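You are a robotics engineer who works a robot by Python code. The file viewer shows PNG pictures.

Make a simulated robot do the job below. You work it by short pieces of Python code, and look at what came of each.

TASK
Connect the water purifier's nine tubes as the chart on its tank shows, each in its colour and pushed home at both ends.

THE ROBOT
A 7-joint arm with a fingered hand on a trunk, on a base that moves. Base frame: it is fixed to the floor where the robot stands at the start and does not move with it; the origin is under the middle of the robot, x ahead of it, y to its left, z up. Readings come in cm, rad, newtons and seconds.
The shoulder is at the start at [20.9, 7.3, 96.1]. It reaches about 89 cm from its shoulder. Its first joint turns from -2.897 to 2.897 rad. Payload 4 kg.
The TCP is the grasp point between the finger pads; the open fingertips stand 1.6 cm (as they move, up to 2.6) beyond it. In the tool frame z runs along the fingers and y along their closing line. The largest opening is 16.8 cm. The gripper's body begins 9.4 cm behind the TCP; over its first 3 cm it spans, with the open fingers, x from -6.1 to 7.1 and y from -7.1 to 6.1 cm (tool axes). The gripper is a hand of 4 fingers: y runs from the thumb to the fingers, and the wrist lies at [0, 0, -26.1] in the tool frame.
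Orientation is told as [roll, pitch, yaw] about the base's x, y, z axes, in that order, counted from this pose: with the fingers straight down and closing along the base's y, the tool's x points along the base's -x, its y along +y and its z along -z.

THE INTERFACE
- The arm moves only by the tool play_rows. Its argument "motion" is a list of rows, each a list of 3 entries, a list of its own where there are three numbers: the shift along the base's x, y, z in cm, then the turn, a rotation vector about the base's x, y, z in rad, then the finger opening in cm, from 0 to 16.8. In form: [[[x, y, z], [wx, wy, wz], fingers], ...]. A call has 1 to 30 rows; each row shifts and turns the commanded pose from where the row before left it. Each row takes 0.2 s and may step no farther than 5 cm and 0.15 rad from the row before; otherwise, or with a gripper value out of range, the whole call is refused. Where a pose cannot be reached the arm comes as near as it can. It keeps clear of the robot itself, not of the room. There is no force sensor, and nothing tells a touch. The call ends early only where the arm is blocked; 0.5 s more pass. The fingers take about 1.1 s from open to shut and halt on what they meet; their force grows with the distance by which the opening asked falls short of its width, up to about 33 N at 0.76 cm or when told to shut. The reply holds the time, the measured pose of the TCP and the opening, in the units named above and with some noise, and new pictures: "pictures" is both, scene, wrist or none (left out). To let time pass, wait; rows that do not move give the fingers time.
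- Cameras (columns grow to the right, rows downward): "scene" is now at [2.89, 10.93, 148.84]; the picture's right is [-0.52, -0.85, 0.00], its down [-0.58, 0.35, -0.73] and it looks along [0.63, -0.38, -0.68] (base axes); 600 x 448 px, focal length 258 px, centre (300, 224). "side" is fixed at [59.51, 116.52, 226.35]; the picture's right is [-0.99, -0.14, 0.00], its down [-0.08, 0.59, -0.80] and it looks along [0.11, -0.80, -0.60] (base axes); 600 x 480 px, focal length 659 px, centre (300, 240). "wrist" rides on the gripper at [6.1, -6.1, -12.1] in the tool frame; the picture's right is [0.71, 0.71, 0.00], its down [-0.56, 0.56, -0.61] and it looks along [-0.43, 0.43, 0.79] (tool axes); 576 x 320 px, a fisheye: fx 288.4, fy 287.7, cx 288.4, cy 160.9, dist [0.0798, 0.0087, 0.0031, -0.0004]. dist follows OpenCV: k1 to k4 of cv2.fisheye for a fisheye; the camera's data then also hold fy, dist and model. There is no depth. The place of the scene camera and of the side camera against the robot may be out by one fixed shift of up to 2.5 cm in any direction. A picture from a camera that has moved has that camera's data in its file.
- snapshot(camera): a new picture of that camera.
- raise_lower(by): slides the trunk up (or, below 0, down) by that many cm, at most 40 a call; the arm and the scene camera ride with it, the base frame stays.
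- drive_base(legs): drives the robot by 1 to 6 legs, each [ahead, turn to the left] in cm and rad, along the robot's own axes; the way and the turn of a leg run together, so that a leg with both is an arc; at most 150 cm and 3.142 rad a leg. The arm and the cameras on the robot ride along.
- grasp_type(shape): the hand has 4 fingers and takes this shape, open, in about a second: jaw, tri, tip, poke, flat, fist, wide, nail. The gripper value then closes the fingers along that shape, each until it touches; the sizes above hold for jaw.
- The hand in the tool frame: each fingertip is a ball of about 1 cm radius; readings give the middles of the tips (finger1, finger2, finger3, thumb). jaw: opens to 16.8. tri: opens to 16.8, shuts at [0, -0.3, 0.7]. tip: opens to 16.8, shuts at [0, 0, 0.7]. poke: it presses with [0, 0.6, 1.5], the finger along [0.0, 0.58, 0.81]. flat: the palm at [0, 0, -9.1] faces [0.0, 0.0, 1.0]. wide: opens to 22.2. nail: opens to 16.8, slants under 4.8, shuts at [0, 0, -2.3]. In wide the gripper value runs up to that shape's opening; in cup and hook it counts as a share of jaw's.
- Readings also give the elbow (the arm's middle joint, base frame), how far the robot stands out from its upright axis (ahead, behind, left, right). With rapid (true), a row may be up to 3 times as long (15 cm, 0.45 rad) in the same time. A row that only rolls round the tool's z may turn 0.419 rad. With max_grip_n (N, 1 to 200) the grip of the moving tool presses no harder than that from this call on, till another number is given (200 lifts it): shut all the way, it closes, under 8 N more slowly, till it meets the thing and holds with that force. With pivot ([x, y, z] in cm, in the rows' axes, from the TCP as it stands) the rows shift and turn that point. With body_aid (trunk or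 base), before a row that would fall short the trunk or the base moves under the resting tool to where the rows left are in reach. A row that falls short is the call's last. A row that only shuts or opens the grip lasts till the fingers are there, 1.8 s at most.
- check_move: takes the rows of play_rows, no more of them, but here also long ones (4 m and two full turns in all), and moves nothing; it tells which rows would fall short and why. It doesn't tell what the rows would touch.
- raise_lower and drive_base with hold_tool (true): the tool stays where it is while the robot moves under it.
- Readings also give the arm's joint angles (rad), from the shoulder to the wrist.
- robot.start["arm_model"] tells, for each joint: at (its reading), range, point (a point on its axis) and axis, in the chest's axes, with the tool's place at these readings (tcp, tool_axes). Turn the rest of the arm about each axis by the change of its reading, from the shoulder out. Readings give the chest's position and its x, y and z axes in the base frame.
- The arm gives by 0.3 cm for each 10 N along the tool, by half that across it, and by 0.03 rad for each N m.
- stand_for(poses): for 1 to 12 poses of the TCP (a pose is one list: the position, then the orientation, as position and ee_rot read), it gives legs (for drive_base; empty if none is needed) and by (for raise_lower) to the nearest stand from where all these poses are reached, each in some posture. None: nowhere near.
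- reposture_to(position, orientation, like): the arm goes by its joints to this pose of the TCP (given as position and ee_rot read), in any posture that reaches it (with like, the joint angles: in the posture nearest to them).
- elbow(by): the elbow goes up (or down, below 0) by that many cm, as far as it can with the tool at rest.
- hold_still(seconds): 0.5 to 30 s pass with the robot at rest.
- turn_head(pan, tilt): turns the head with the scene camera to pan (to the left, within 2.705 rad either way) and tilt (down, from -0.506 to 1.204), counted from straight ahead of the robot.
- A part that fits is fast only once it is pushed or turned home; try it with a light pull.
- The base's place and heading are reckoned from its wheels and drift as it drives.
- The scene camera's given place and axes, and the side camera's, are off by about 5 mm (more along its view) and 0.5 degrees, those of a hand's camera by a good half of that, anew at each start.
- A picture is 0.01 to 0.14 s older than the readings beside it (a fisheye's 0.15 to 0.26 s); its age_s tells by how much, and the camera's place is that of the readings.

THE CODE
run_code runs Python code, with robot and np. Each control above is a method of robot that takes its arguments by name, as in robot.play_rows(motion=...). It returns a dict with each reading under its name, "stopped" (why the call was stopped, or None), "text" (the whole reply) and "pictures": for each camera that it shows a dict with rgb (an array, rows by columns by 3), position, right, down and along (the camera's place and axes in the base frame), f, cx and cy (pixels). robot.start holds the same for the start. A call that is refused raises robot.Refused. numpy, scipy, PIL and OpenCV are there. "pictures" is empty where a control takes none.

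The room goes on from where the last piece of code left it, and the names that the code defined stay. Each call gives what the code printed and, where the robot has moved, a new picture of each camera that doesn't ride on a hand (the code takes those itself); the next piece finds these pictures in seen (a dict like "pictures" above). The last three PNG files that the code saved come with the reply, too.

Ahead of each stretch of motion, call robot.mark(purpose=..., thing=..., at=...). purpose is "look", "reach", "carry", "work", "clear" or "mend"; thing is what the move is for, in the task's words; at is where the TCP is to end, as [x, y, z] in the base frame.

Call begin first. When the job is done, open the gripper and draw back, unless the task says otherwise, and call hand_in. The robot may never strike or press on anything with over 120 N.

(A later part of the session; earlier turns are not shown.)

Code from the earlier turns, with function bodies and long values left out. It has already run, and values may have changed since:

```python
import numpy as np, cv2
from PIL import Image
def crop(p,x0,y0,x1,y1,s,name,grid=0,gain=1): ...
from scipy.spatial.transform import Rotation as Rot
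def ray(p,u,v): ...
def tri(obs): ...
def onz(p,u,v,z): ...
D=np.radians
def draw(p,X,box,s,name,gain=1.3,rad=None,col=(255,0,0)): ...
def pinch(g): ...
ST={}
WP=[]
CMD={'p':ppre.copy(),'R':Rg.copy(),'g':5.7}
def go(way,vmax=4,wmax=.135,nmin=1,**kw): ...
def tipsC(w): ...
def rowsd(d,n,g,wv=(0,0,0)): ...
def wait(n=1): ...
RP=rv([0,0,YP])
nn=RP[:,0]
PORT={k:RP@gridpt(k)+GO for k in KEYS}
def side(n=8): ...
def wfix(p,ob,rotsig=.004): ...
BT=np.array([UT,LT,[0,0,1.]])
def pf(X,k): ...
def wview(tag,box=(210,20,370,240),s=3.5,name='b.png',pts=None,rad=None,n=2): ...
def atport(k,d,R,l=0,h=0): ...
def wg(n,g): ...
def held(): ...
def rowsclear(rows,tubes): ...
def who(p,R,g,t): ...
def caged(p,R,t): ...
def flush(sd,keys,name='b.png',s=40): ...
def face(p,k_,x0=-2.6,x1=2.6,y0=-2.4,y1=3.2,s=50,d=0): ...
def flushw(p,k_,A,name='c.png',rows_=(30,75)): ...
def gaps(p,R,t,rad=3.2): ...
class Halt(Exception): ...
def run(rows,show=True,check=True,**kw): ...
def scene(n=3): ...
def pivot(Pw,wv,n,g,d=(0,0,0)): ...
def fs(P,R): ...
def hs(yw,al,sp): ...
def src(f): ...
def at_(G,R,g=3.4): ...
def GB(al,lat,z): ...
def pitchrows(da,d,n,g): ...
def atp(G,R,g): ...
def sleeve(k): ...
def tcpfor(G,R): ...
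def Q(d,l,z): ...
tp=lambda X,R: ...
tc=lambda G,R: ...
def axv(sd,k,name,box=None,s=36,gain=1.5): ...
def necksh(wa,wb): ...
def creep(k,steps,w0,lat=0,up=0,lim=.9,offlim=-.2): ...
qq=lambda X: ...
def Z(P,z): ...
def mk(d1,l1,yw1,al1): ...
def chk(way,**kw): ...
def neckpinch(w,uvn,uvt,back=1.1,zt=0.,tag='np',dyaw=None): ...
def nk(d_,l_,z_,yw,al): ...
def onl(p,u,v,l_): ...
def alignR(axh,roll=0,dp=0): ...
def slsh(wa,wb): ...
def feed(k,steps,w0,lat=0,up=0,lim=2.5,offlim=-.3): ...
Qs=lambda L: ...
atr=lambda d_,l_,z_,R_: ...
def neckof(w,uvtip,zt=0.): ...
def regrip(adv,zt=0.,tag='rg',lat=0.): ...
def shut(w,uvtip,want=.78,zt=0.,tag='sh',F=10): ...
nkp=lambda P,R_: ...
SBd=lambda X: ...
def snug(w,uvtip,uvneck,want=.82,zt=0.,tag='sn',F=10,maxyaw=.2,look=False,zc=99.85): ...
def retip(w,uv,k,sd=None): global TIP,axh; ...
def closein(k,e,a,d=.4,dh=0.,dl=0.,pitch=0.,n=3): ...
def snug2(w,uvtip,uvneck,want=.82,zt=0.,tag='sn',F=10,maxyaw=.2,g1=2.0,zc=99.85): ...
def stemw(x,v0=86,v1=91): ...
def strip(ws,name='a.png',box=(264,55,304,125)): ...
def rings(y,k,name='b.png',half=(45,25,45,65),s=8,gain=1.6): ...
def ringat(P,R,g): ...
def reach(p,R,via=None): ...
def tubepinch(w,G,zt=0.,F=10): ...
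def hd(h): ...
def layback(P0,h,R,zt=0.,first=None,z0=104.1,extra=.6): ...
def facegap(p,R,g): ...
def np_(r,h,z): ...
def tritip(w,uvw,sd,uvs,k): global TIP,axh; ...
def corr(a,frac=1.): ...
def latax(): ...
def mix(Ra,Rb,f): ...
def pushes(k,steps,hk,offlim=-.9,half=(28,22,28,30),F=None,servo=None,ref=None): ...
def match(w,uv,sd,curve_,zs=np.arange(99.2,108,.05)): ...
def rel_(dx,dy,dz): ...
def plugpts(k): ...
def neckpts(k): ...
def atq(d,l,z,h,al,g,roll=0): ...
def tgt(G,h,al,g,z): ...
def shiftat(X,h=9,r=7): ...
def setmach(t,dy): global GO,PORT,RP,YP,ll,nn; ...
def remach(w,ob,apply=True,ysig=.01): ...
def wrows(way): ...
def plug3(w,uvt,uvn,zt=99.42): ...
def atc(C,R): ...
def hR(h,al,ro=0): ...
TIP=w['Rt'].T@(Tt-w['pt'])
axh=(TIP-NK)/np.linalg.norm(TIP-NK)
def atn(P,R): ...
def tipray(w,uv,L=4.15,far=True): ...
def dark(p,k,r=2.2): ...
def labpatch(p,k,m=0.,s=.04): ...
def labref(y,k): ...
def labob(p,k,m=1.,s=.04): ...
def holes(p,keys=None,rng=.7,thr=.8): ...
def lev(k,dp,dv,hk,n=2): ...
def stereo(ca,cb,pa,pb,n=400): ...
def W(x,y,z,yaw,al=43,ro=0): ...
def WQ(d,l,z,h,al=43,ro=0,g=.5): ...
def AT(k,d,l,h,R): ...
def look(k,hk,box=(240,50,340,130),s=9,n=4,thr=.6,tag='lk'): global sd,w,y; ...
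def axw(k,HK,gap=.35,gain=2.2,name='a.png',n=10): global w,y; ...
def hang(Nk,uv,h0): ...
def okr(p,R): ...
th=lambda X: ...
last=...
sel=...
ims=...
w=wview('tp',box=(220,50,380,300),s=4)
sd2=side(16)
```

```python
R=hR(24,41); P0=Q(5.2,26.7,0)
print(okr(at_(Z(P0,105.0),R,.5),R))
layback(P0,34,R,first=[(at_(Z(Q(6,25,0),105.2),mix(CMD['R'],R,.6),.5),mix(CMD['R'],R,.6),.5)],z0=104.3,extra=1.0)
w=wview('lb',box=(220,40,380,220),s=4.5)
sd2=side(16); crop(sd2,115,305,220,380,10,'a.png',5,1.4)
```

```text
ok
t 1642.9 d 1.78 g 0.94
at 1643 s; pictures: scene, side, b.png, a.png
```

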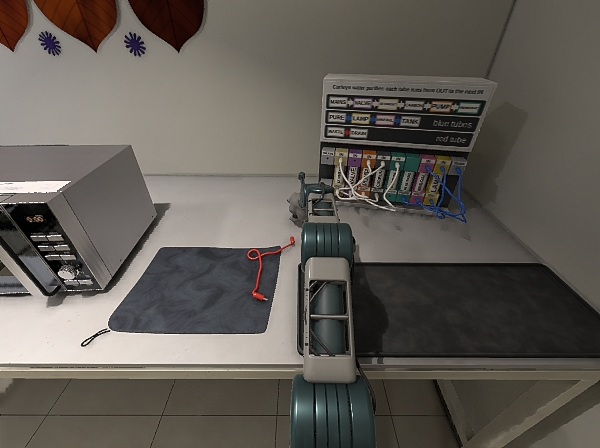

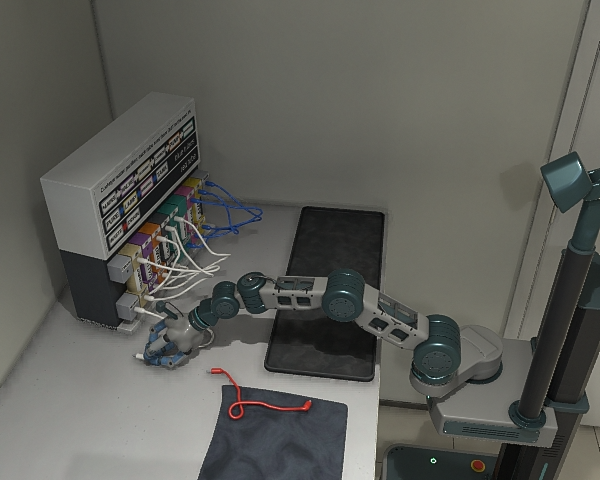

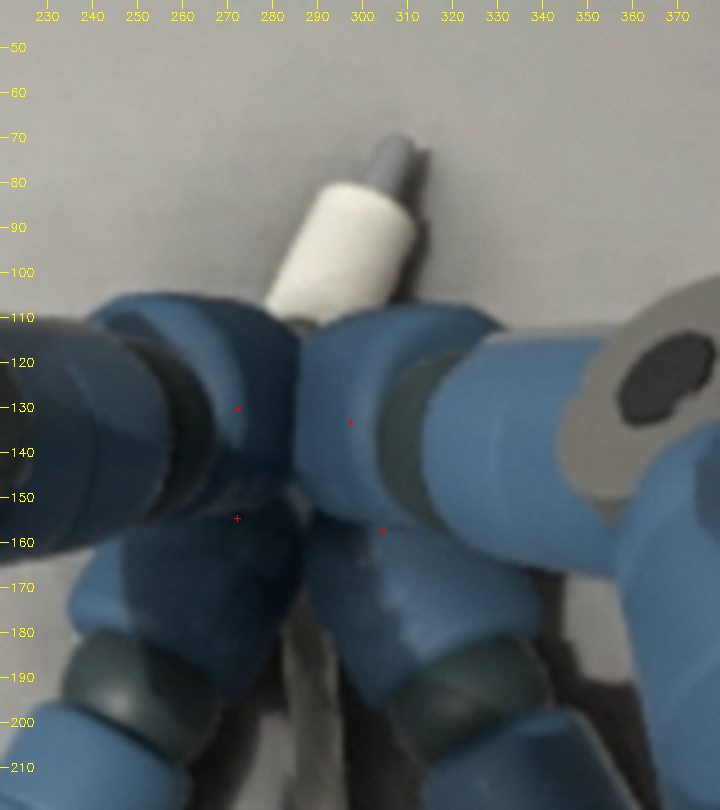

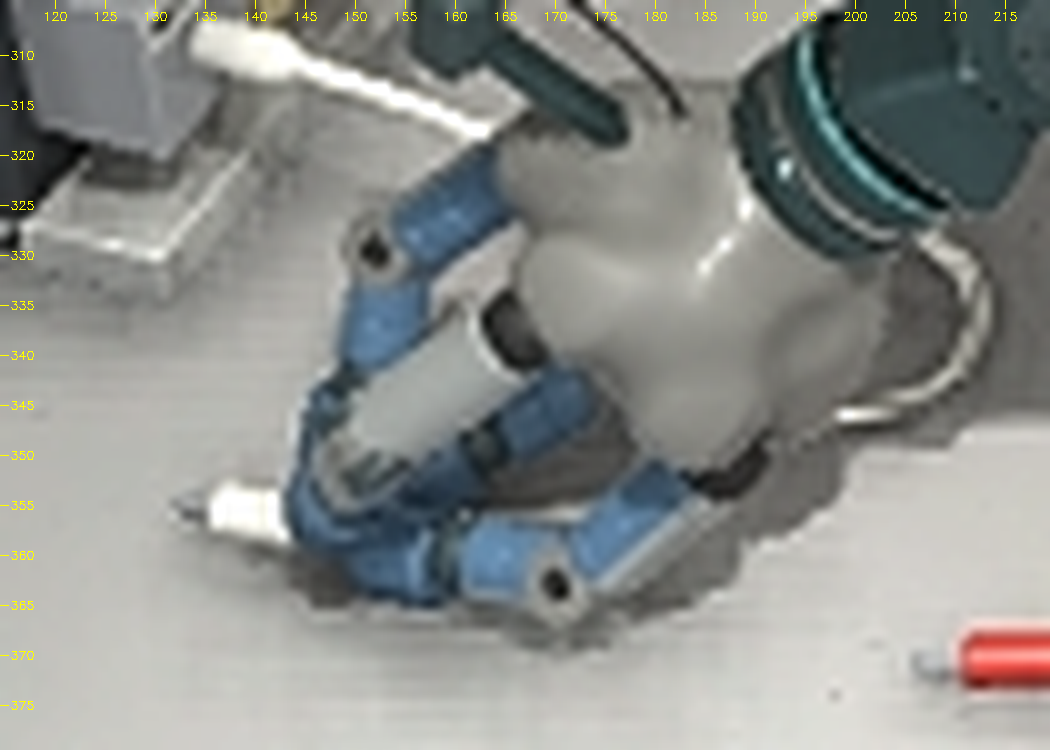

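```python
T,N=plug3(w,(308,71),(281,128))
rt=hd(24-90)
run(rowsd(rt*1.9-hd(24)*.6,3,.5)+wait(1),show=False,check=False); held()
w=wview('lb',box=(220,40,380,220),s=4.5)
sd2=side(16); crop(sd2,115,305,220,380,10,'a.png',5,1.4)
```

```text
tip [[ 4.18 24.93 99.42]] neck [[ 8.29 24.9  99.5 ]] L 4.11 4.11 head 0.4 pitch -1.1
t 1644.1 d 1.78 g 0.93
at 1644 s; pictures: scene, side, b.png, a.png
```

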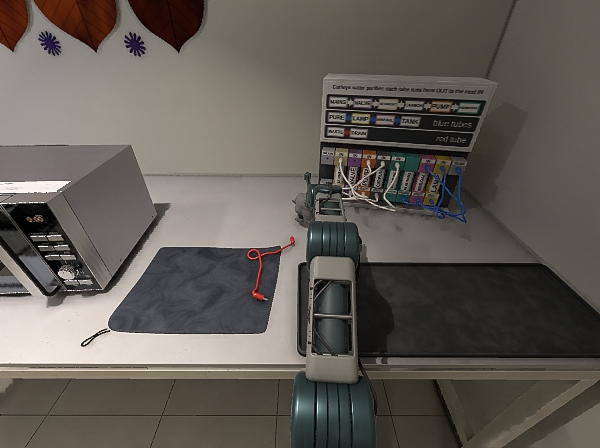

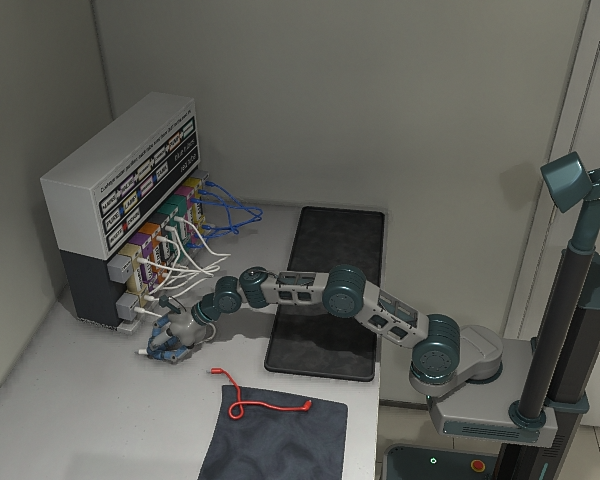

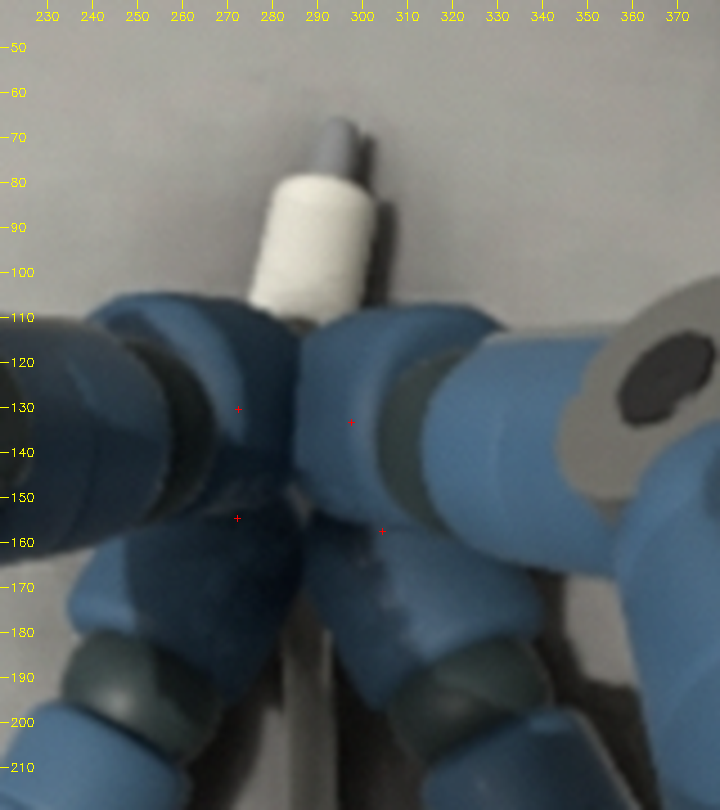

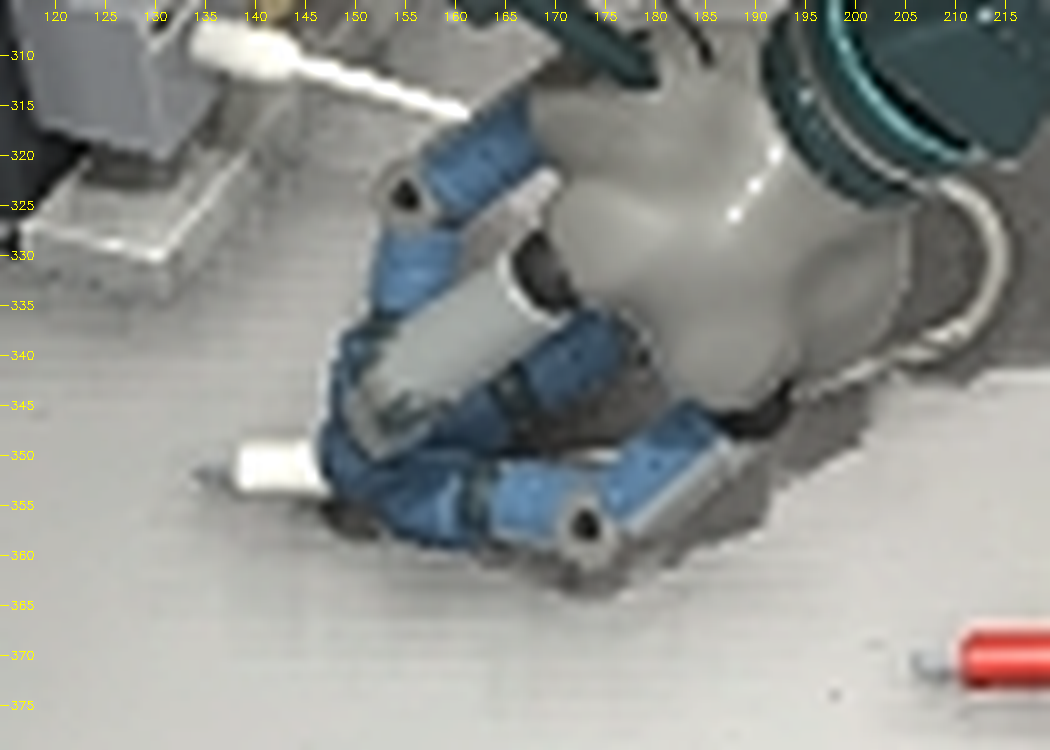

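```python
robot.mark(purpose='reach',thing='last white tube, second plug',at=[float(x) for x in CMD['p']+hd(16)*1.1])
R0=CMD['R']; G=CMD['p']+R0@pinch(.5); R1=hR(18,42)
p1=at_(G+[0,0,.45]+hd(18)*.3,R1,2.6)
run(rowsd((p1-CMD['p'])*.3,1,1.8)+rowsd((p1-CMD['p'])*.7,1,2.6,Rot.from_matrix(R1@R0.T).as_rotvec())+wg(1,2.6),show=False,check=False)
w=wview('hov',box=(220,40,380,220),s=4.5); print(tipsC(w)[:,2].round(2))
```

```text
[102.59 100.14 100.16 102.62]
at 1645 s; pictures: scene, side, b.png
```

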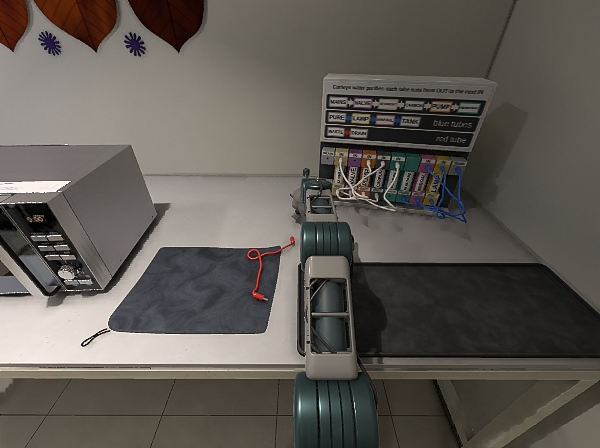

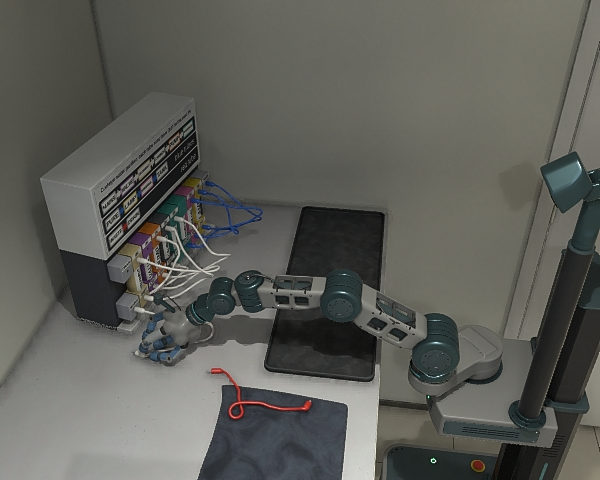

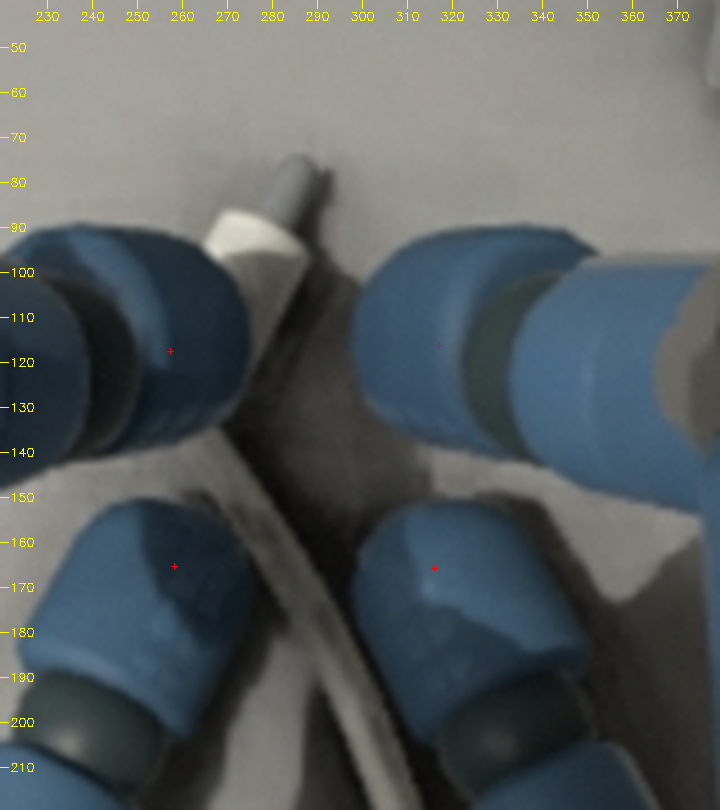

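```python
T=onz(w,287,74.5,99.6); S=onz(w,277,91,99.75); a=Z(T-S,0); a/=np.linalg.norm(a); N=T-4.15*a
t1,t2=onz(w,266,138,99.65),onz(w,290,177,99.45); at=Z(t1-t2,0); at/=np.linalg.norm(at)
hq=lambda v:np.degrees(np.arctan2((RP.T@v)[1],(RP.T@v)[0])).round(1)
m=tipsC(w)[1:3].mean(0); print('neck',qq(N),'plug',hq(a),'tube',hq(at),qq(t1),'tips',qq(m),'dist',np.linalg.norm(Z(N-m,0)).round(2))
R0=CMD['R']; R1=hR(25,42); g=2.6
off=(w['pt']+w['Rt']@pinch(g))-(CMD['p']+R0@pinch(g)); off[2]=0
P=N-.75*hd(25)+hd(25-90)*.9
p1=at_(Z(P-off,(CMD['p']+R0@pinch(g))[2]),R1,g); print(qq(P),(RP.T@(p1-CMD['p'])).round(2))
run(rowsd(p1-CMD['p'],3,g,Rot.from_matrix(R1@R0.T).as_rotvec())+wg(1,g),show=False,check=False)
w=wview('hov',box=(220,40,380,220),s=4.5); print(tipsC(w)[:,2].round(2))
```

```text
neck [[ 7.5  24.61 99.6 ]] plug -8.9 tube 49.5 [[ 7.81 23.86 99.65]] tips [[  9.1   22.11 100.15]] dist 2.97
[[ 7.8  23.48 99.6 ]] [1.21 1.41 0.  ]
[102.74 100.31 100.3  102.76]
at 1647 s; pictures: scene, side, b.png
```

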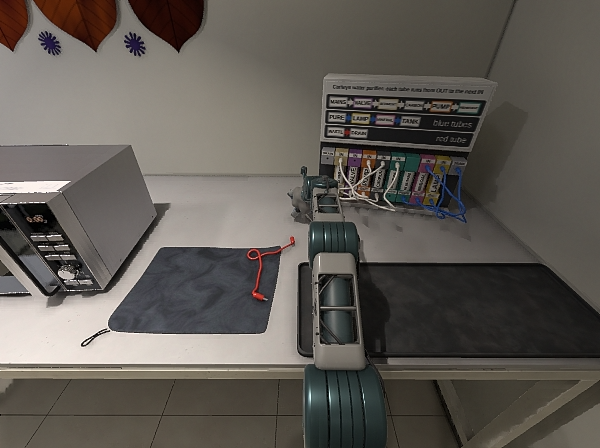

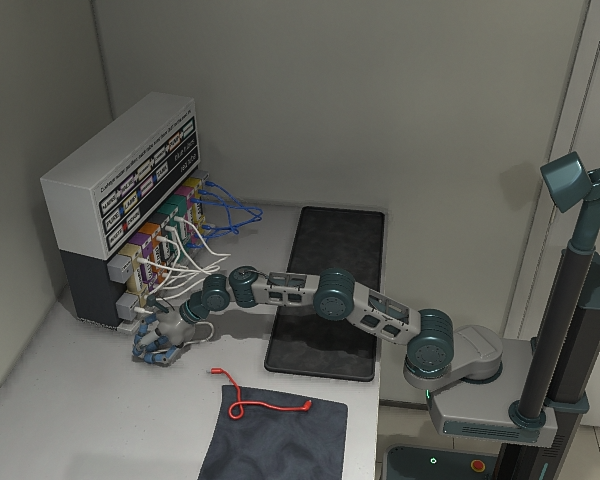

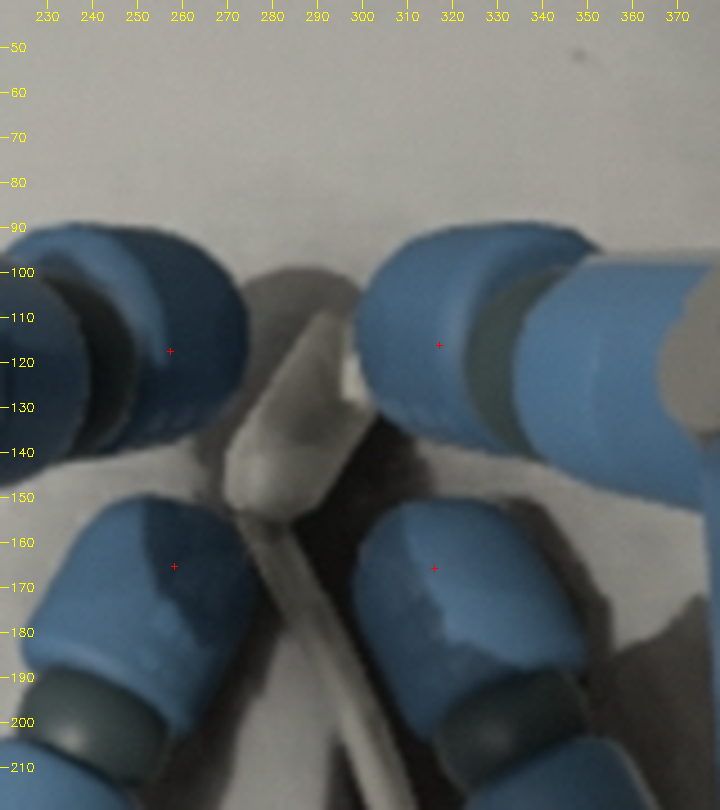

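```python
N=onz(w,277.5,151,99.75); m=tipsC(w)[1:3].mean(0); a=hd(25); ah=(N-m)@a; print('ahead',ah.round(2),'left',((N-m)@hd(115)).round(2))
R=CMD['R']; G=CMD['p']+R@pinch(2.6)+a*(ah-.6)
p2=at_(Z(G,99.85),R,.5); d=p2-CMD['p']
run(rowsd(d*.6,1,1.8)+rowsd(d*.4,1,.5)+wg(3,.5),max_grip_n=12,show=False,check=False); held()
w=wview('sn',box=(230,50,350,200),s=5); print(tipsC(w)[:,2].round(2),(np.array(ST['fingertips'])@BT.T).round(2).tolist())
```

```text
ahead 0.97 left 0.57
t 1648.0 d 1.78 g 0.83
[101.26  99.94 100.01 101.21] [[0.64, -0.71, 0.4], [-0.92, -0.91, 0.63], [-0.91, 0.87, 0.53], [0.68, 0.65, 0.51]]
at 1648 s; pictures: scene, side, b.png
```

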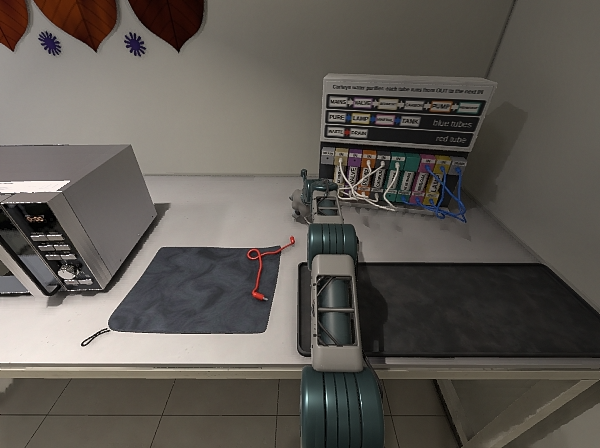

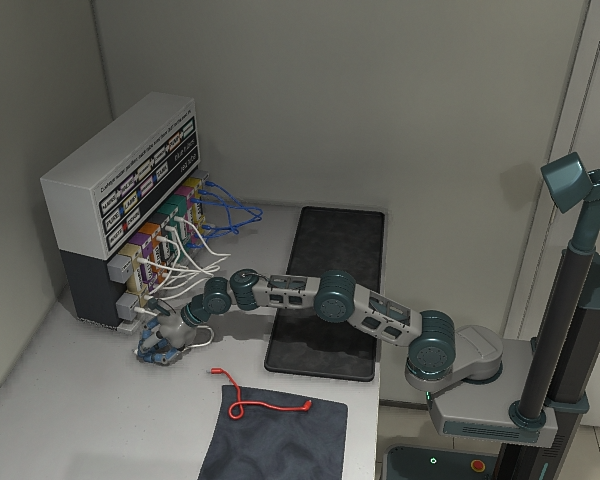

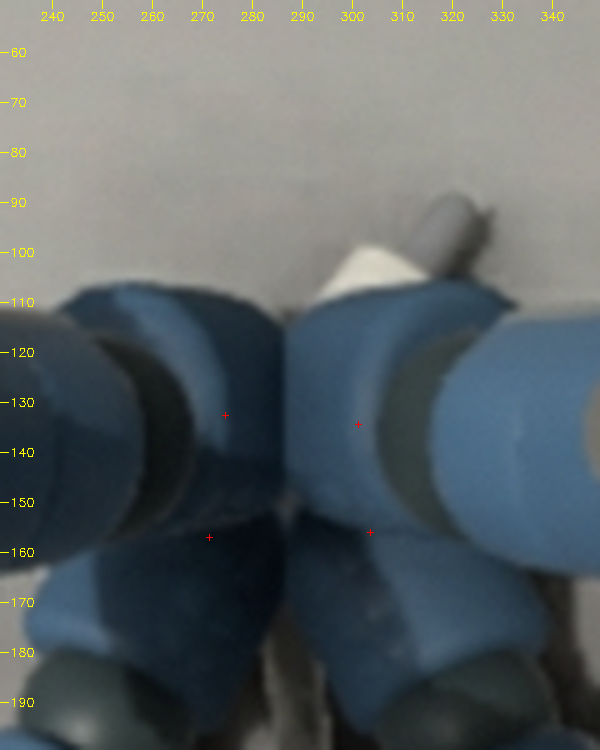

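```python
robot.mark(purpose='mend',thing='last white tube, straighten the held plug',at=[float(x) for x in CMD['p']+hd(-75)*1.3])
NK=BT.T@np.array([-0.87,-0.0,1.22]); Nw=CMD['p']+CMD['R']@NK
run(rowsd([0,0,.7],1,.5)+pivot(Nw,[0,0,D(-16)],4,.5,hd(-80)*1.5-hd(10)*.5)+wait(1),show=False,check=False); held()
w=wview('sn',box=(230,50,350,200),s=5); print(tipsC(w)[:,2].round(2),(np.array(ST['fingertips'])@BT.T).round(2).tolist())
sd2=side(16); crop(sd2,115,305,220,380,10,'a.png',5,1.4)
```

```text
t 1649.5 d 1.78 g 0.78
[101.73 100.42 100.49 101.69] [[0.64, -0.71, 0.4], [-0.92, -0.91, 0.63], [-0.91, 0.87, 0.53], [0.68, 0.65, 0.51]]
at 1650 s; pictures: scene, side, b.png, a.png
```

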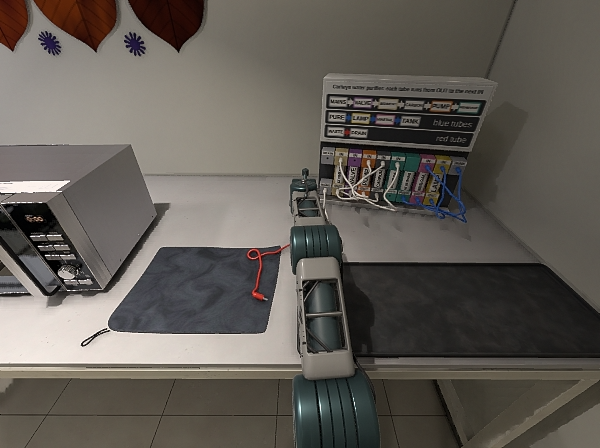

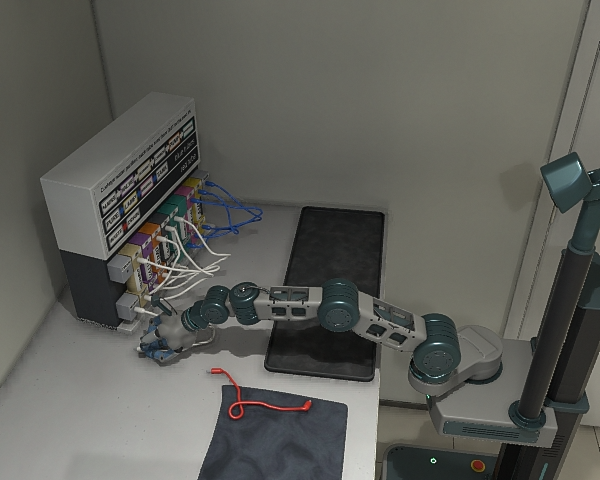

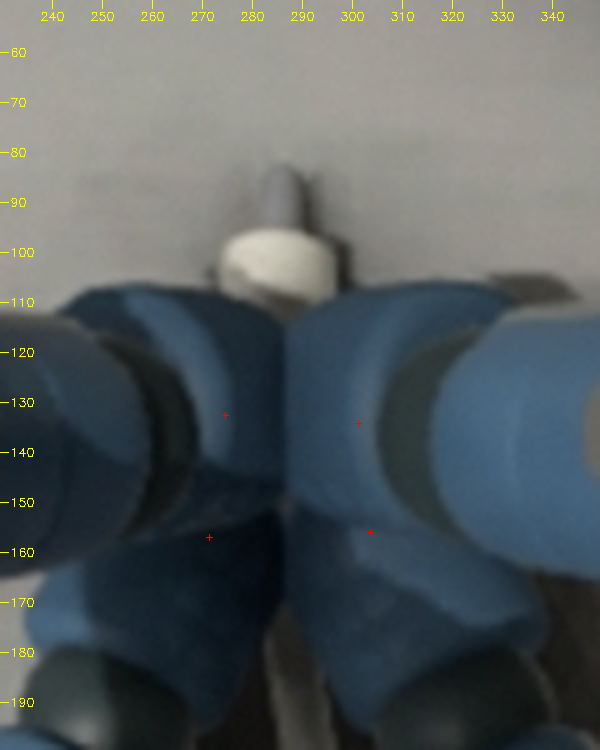

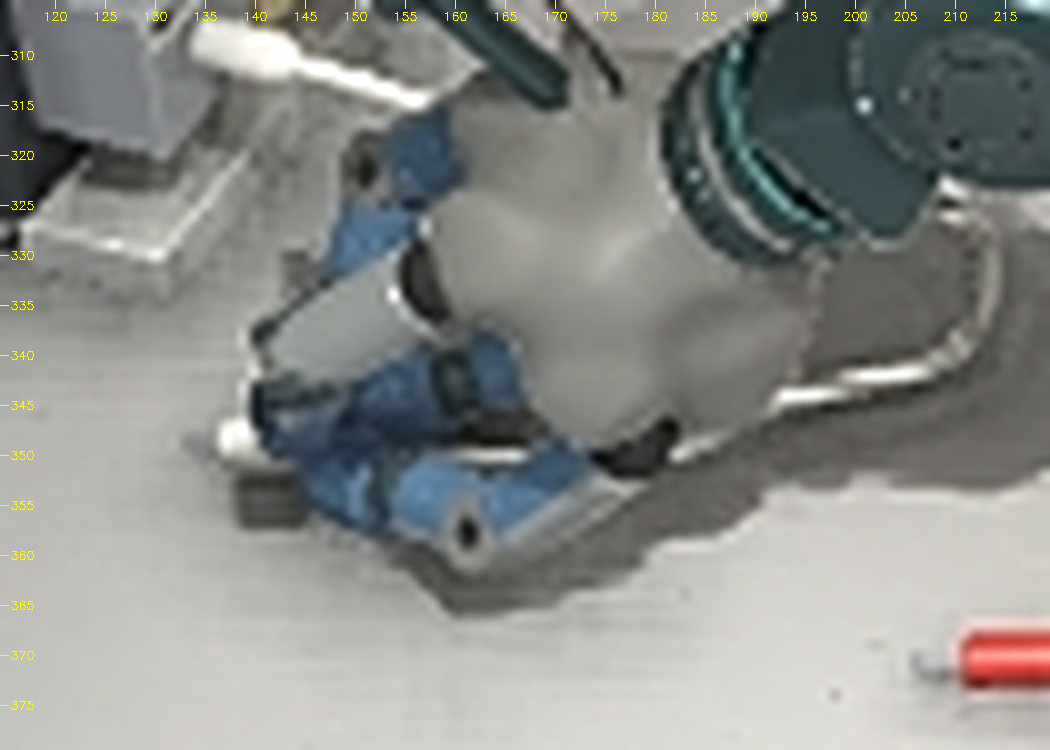

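```python
robot.mark(purpose='carry',thing='last white tube, second plug to VALVE IN',at=[float(x) for x in atport('t2',0,hR(0,37))])
run(rowsd([0,0,-.55],1,.5)+wg(1,.5),show=False,check=False); w=wview('sn',box=(230,50,350,200),s=5,name='c.png'); neckof(w,(286.3,80))
run(wg(2,.5)+rowsd([0,0,2.2],3,.5)+wait(1),show=False,check=False,max_grip_n=22); held()
w=wview('sn',box=(230,50,350,200),s=5); print(tipsC(w)[:,2].round(2),(np.array(ST['fingertips'])@BT.T).round(2).tolist())
sd2=side(16); crop(sd2,115,305,220,380,10,'a.png',5,1.4)
```

```text
neck ahead of tips 0.64 h 0.4 hand [-0.79  0.06  1.32]
t 1652.6 d 2.04 g 0.5
[103.3  101.8  101.8  103.25] [[0.98, -0.91, 0.79], [-1.02, -1.02, 0.82], [-1.0, 1.02, 0.85], [0.79, 0.85, 0.68]]
at 1653 s; pictures: scene, side, c.png, b.png, a.png
```

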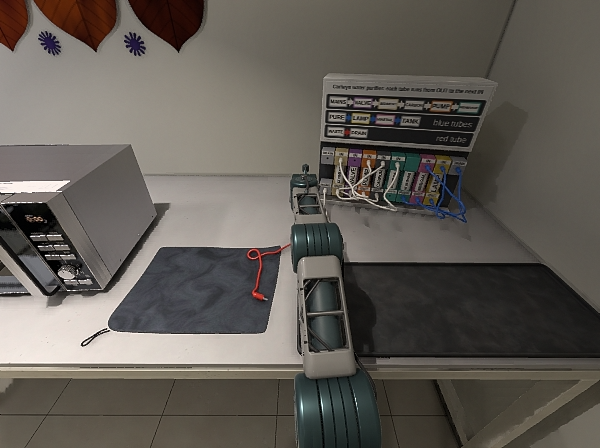

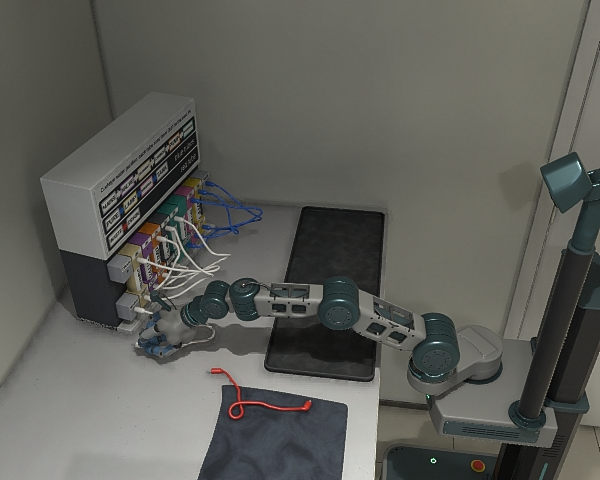

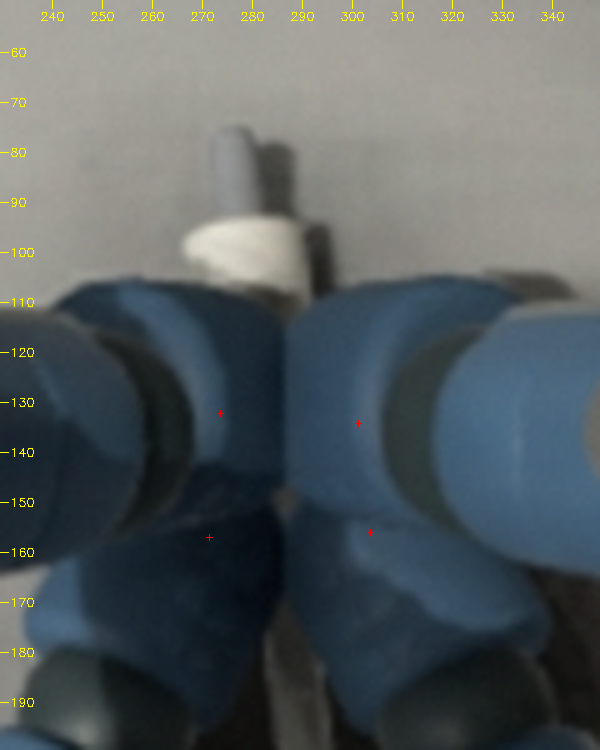

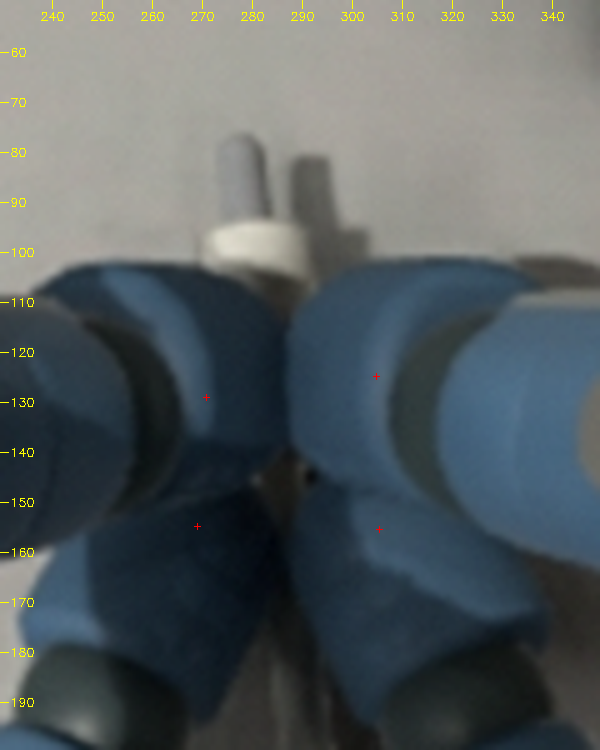

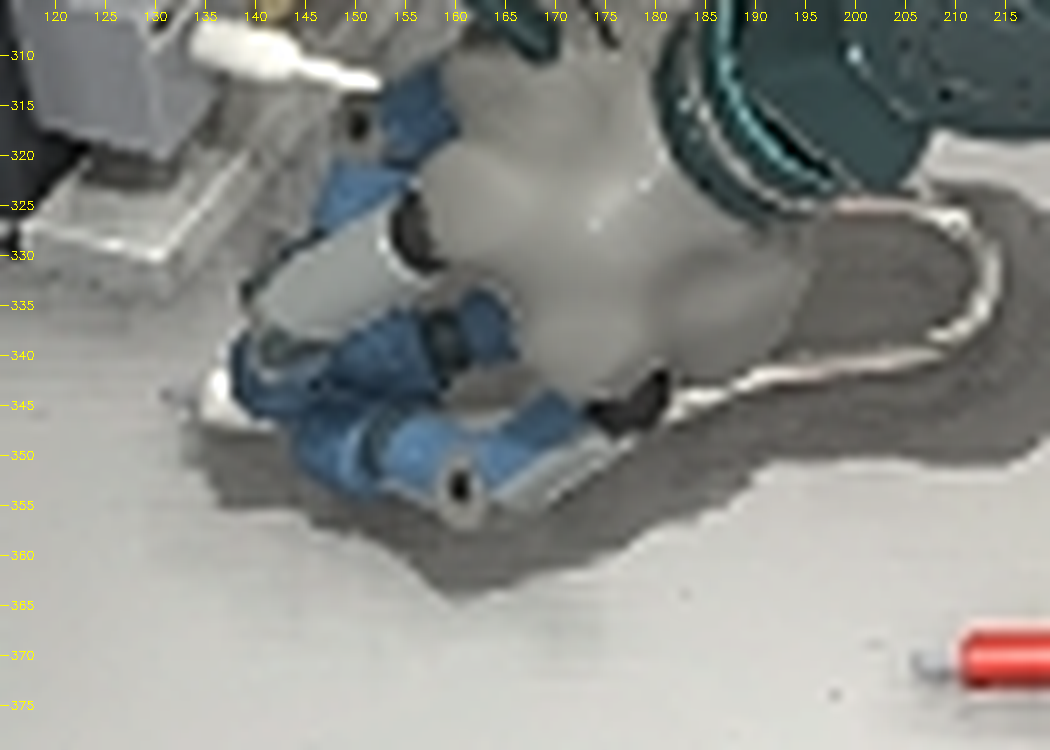

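```python
NK=BT.T@np.array([-0.8,0.05,1.4])
way=[WQ(8.5,22,108,6,36),WQ(10,21,117,2,29),WQ(11,16.5,123.5,-2,26),WQ(11,9,124,-6,27),WQ(9,5.3,121.3,-7,33)]
print(chk(way,vmax=2.2,wmax=.07)); go(way,vmax=2.2,wmax=.07); run(wait(1),show=False); held()
k='t2'; w=wview('app',box=(200,0,380,220),s=4.5,pts=[PORT['t2'],PORT['t1'],PORT['t3']])
sd=side(16); crop(sd,120,200,250,340,7.5,'a.png',10,1.3)
```

```text
ok
t 1656.7 p [106.24, -13.52, 122.67] e [-0.83, 0.64, 1.739] g 0.54 q [-0.75, 0.852, 0.641, 0.78, 0.253, 0.719, 2.309] chest [21.56, -11.04, 110.16]  
t 1657.2 d 1.87 g 0.58
at 1658 s; pictures: scene, side, b.png, a.png
```

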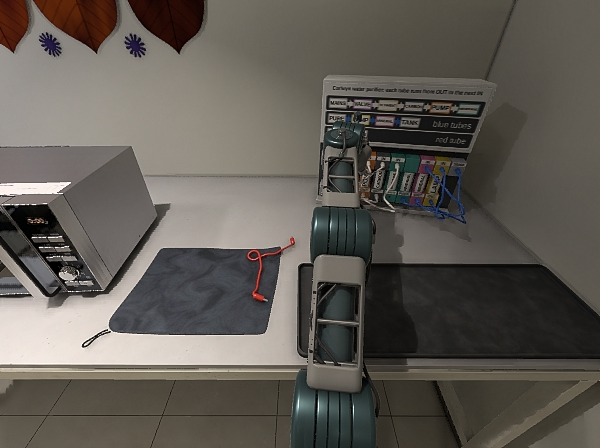

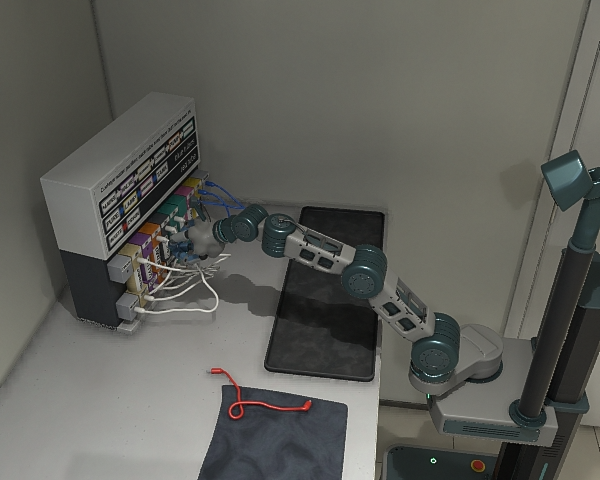

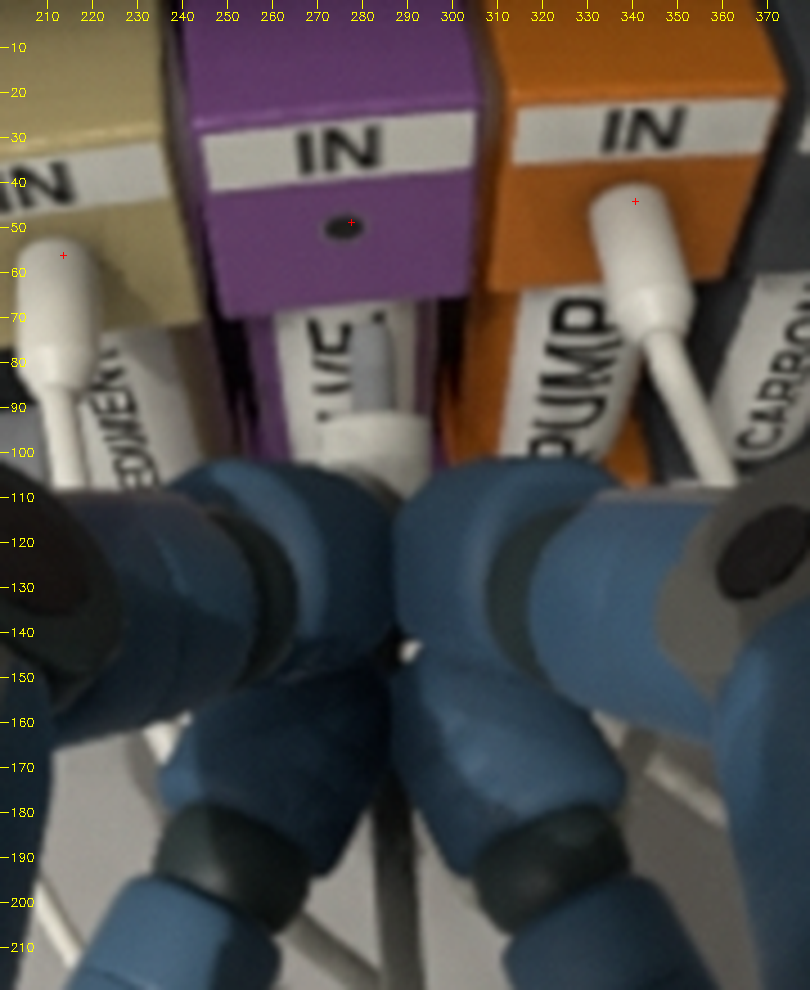

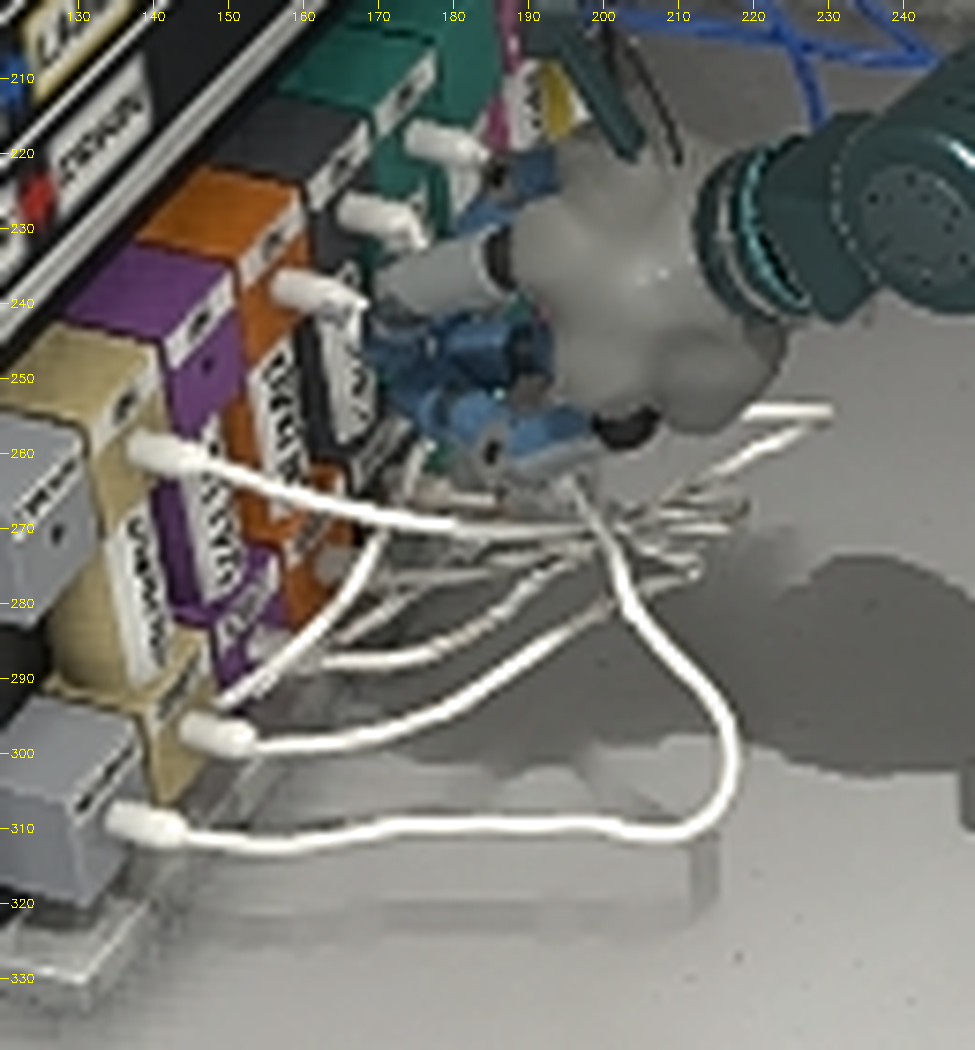

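```python
ob=holes(w,['t2'],rng=1.0,thr=.6); y=wfix(w,ob); print(ob,y['corr'].round(2))
o,r=ray(y,282,71); L=[o+s*r for s in np.arange(14,19,.5)]
print([ (round(float(np.linalg.norm(x-(y['pt']+y['Rt']@NK))),2)) for x in L])
draw(sd,L+[y['pt']+y['Rt']@NK],(152,230,182,255),30,'a.png',1.1)
tipray(y,(282,71))
crop(w,260,55,310,115,14,'b.png',5,1.5)
```

```text
{'t2': array([276.02,  50.17])} [ 0.03 -0.13  0.06 -0.   -0.   -0.  ]
[4.61, 4.43, 4.3, 4.23, 4.21, 4.26, 4.36, 4.51, 4.72, 4.96]
rel 69.9 lat 3.2 world pitch 37.6 head -2.8
at 1658 s; pictures: a.png, b.png
```

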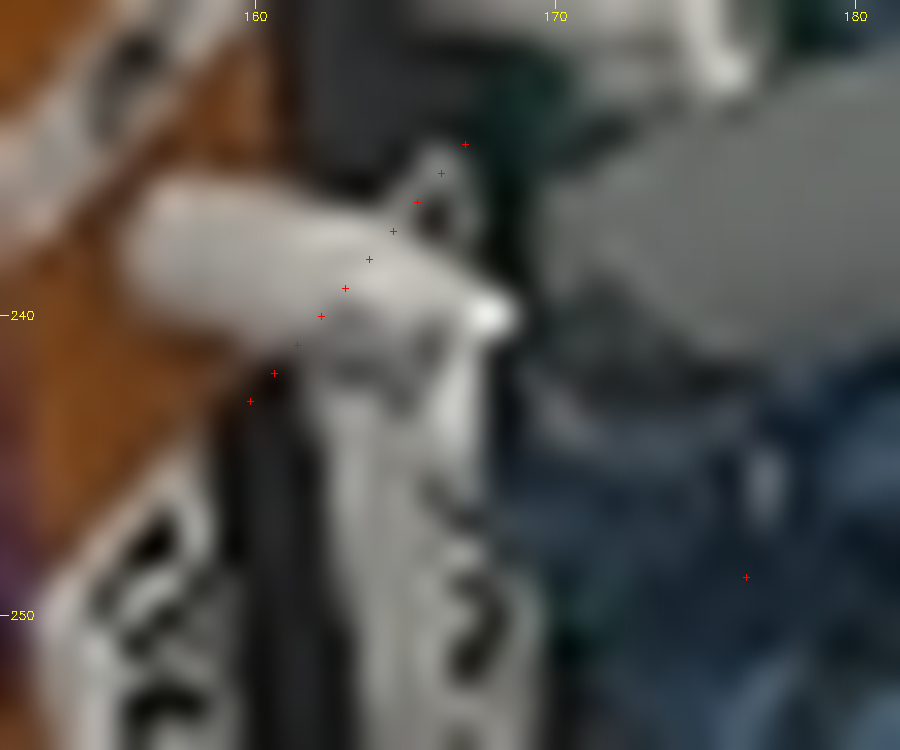

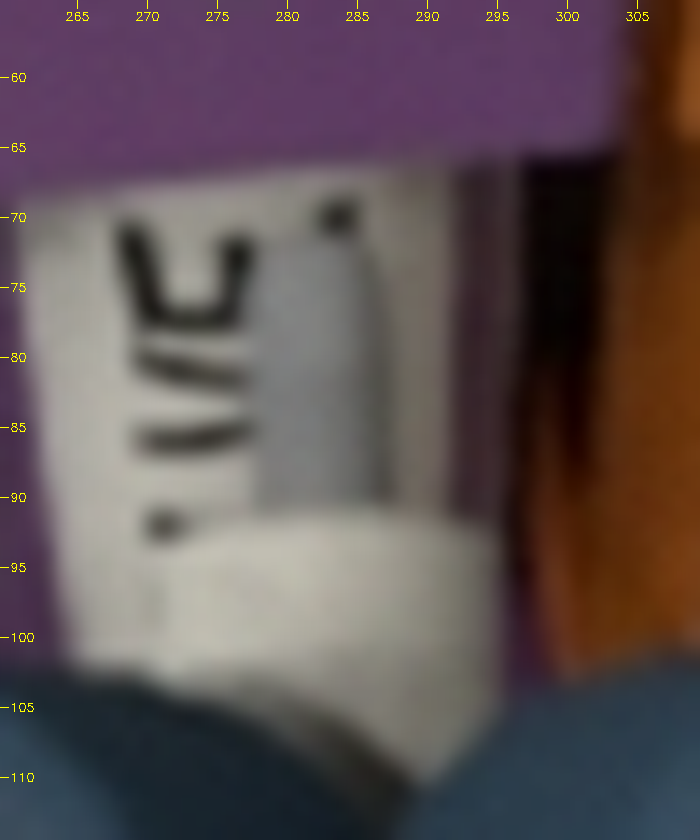

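```python
X,r_=tri([(y,282,71.7),(sd,162.2,240.4)]); X2,r2=tri([(y,282.7,93.5),(sd,165.9,242.7)]); print(pf(X,k),r_,pf(X2,k),r2)
th=lambda X:(BT@y['Rt'].T@(X-y['pt'])).round(2); print(th(X),th(X2),(BT@NK).round(2),[th(t) for t in tipsC(y)])
e,a=tritip(y,(282,71.7),sd,(162.2,240.4),k)
for ro in (0,10,20,30): print(ro,[(al,okr(atn(PORT[k]-2.2*nn,hR(0,al,ro)),hR(0,al,ro))) for al in (37,40,43,46,49,52)])
print(ST['trunk travel left (down, up)'])
```

```text
[-4.97  0.02  3.78] [0.0, 0.0] [-6.12  0.12  3.35] [0.07, 0.07]
[2.69 0.31 3.97] [1.71 0.28 3.23] [-0.8   0.05  1.4 ] [array([ 0.98, -0.91,  0.79]), array([-0.93, -0.98,  0.7 ]), array([-0.95,  0.89,  0.73]), array([0.79, 0.85, 0.68])]
tip [-4.97  0.02  3.78] res [0.0, 0.0] len 4.35 axis [ 0.93 -0.05  0.35] rel 53.7 3.4
0 [(37, 'ok'), (40, '1.4'), (43, '2.5'), (46, '3.4'), (49, '4.0'), (52, '4.7')]
10 [(37, 'ok'), (40, 'ok'), (43, '1.4'), (46, '2.6'), (49, '3.3'), (52, '3.9')]
20 [(37, 'ok'), (40, 'ok'), (43, '1.0'), (46, '1.9'), (49, '2.6'), (52, '3.3')]
30 [(37, 'ok'), (40, '0.7'), (43, '1.2'), (46, '1.7'), (49, '2.5'), (52, '3.0')]
[-58.5, 0.5]
at 1658 s; pictures: scene, side
```

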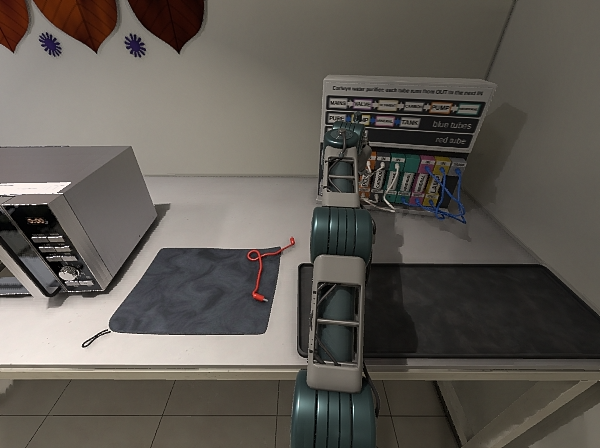

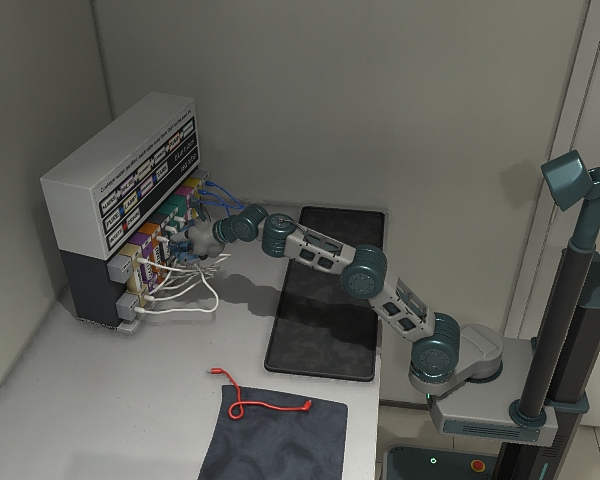

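```python
NK=TIP-4.15*axh; print((BT@NK).round(2))
offh=y['pt']-CMD['p']; print(RP.T@offh)
for dp in (-7,-9,-11): 
    R_=alignR(axh,11,dp); print(dp,np.degrees(np.arcsin(-R_[2,2])).round(1),(RP.T@R_@axh).round(2),[okr(*AT(k,d,0,0,R_)[:2]) for d in (1,-.4,-.8)])
Rf=alignR(axh,11,-10)
way=[AT(k,3,0,1.6,mix(CMD['R'],Rf,.6)),AT(k,1.1,0,-.1,Rf)]
go(way,vmax=1.5,wmax=.06,show=False); run(wait(1),show=False); held()
look(k,['t2'],box=(250,35,320,115),s=10)
```

```text
[-0.64  0.06  1.52]
[-0.03 -0.06 -0.02]
-7 45.6 [0.99 0.   0.13] ['ok', '1.2', '1.6']
-9 43.7 [ 0.99 -0.    0.16] ['ok', '0.4', '0.7']
-11 41.7 [0.98 0.   0.2 ] ['ok', 'ok', 'ok']
t 1659.7 d 1.8 g 0.57
['t2'] tip [-1.02  0.09 -0.17] NK [-5.1   0.12 -0.93] off [ 0.05  0.06 -0.09]
at 1662 s; pictures: scene, side, a.png, b.png
```

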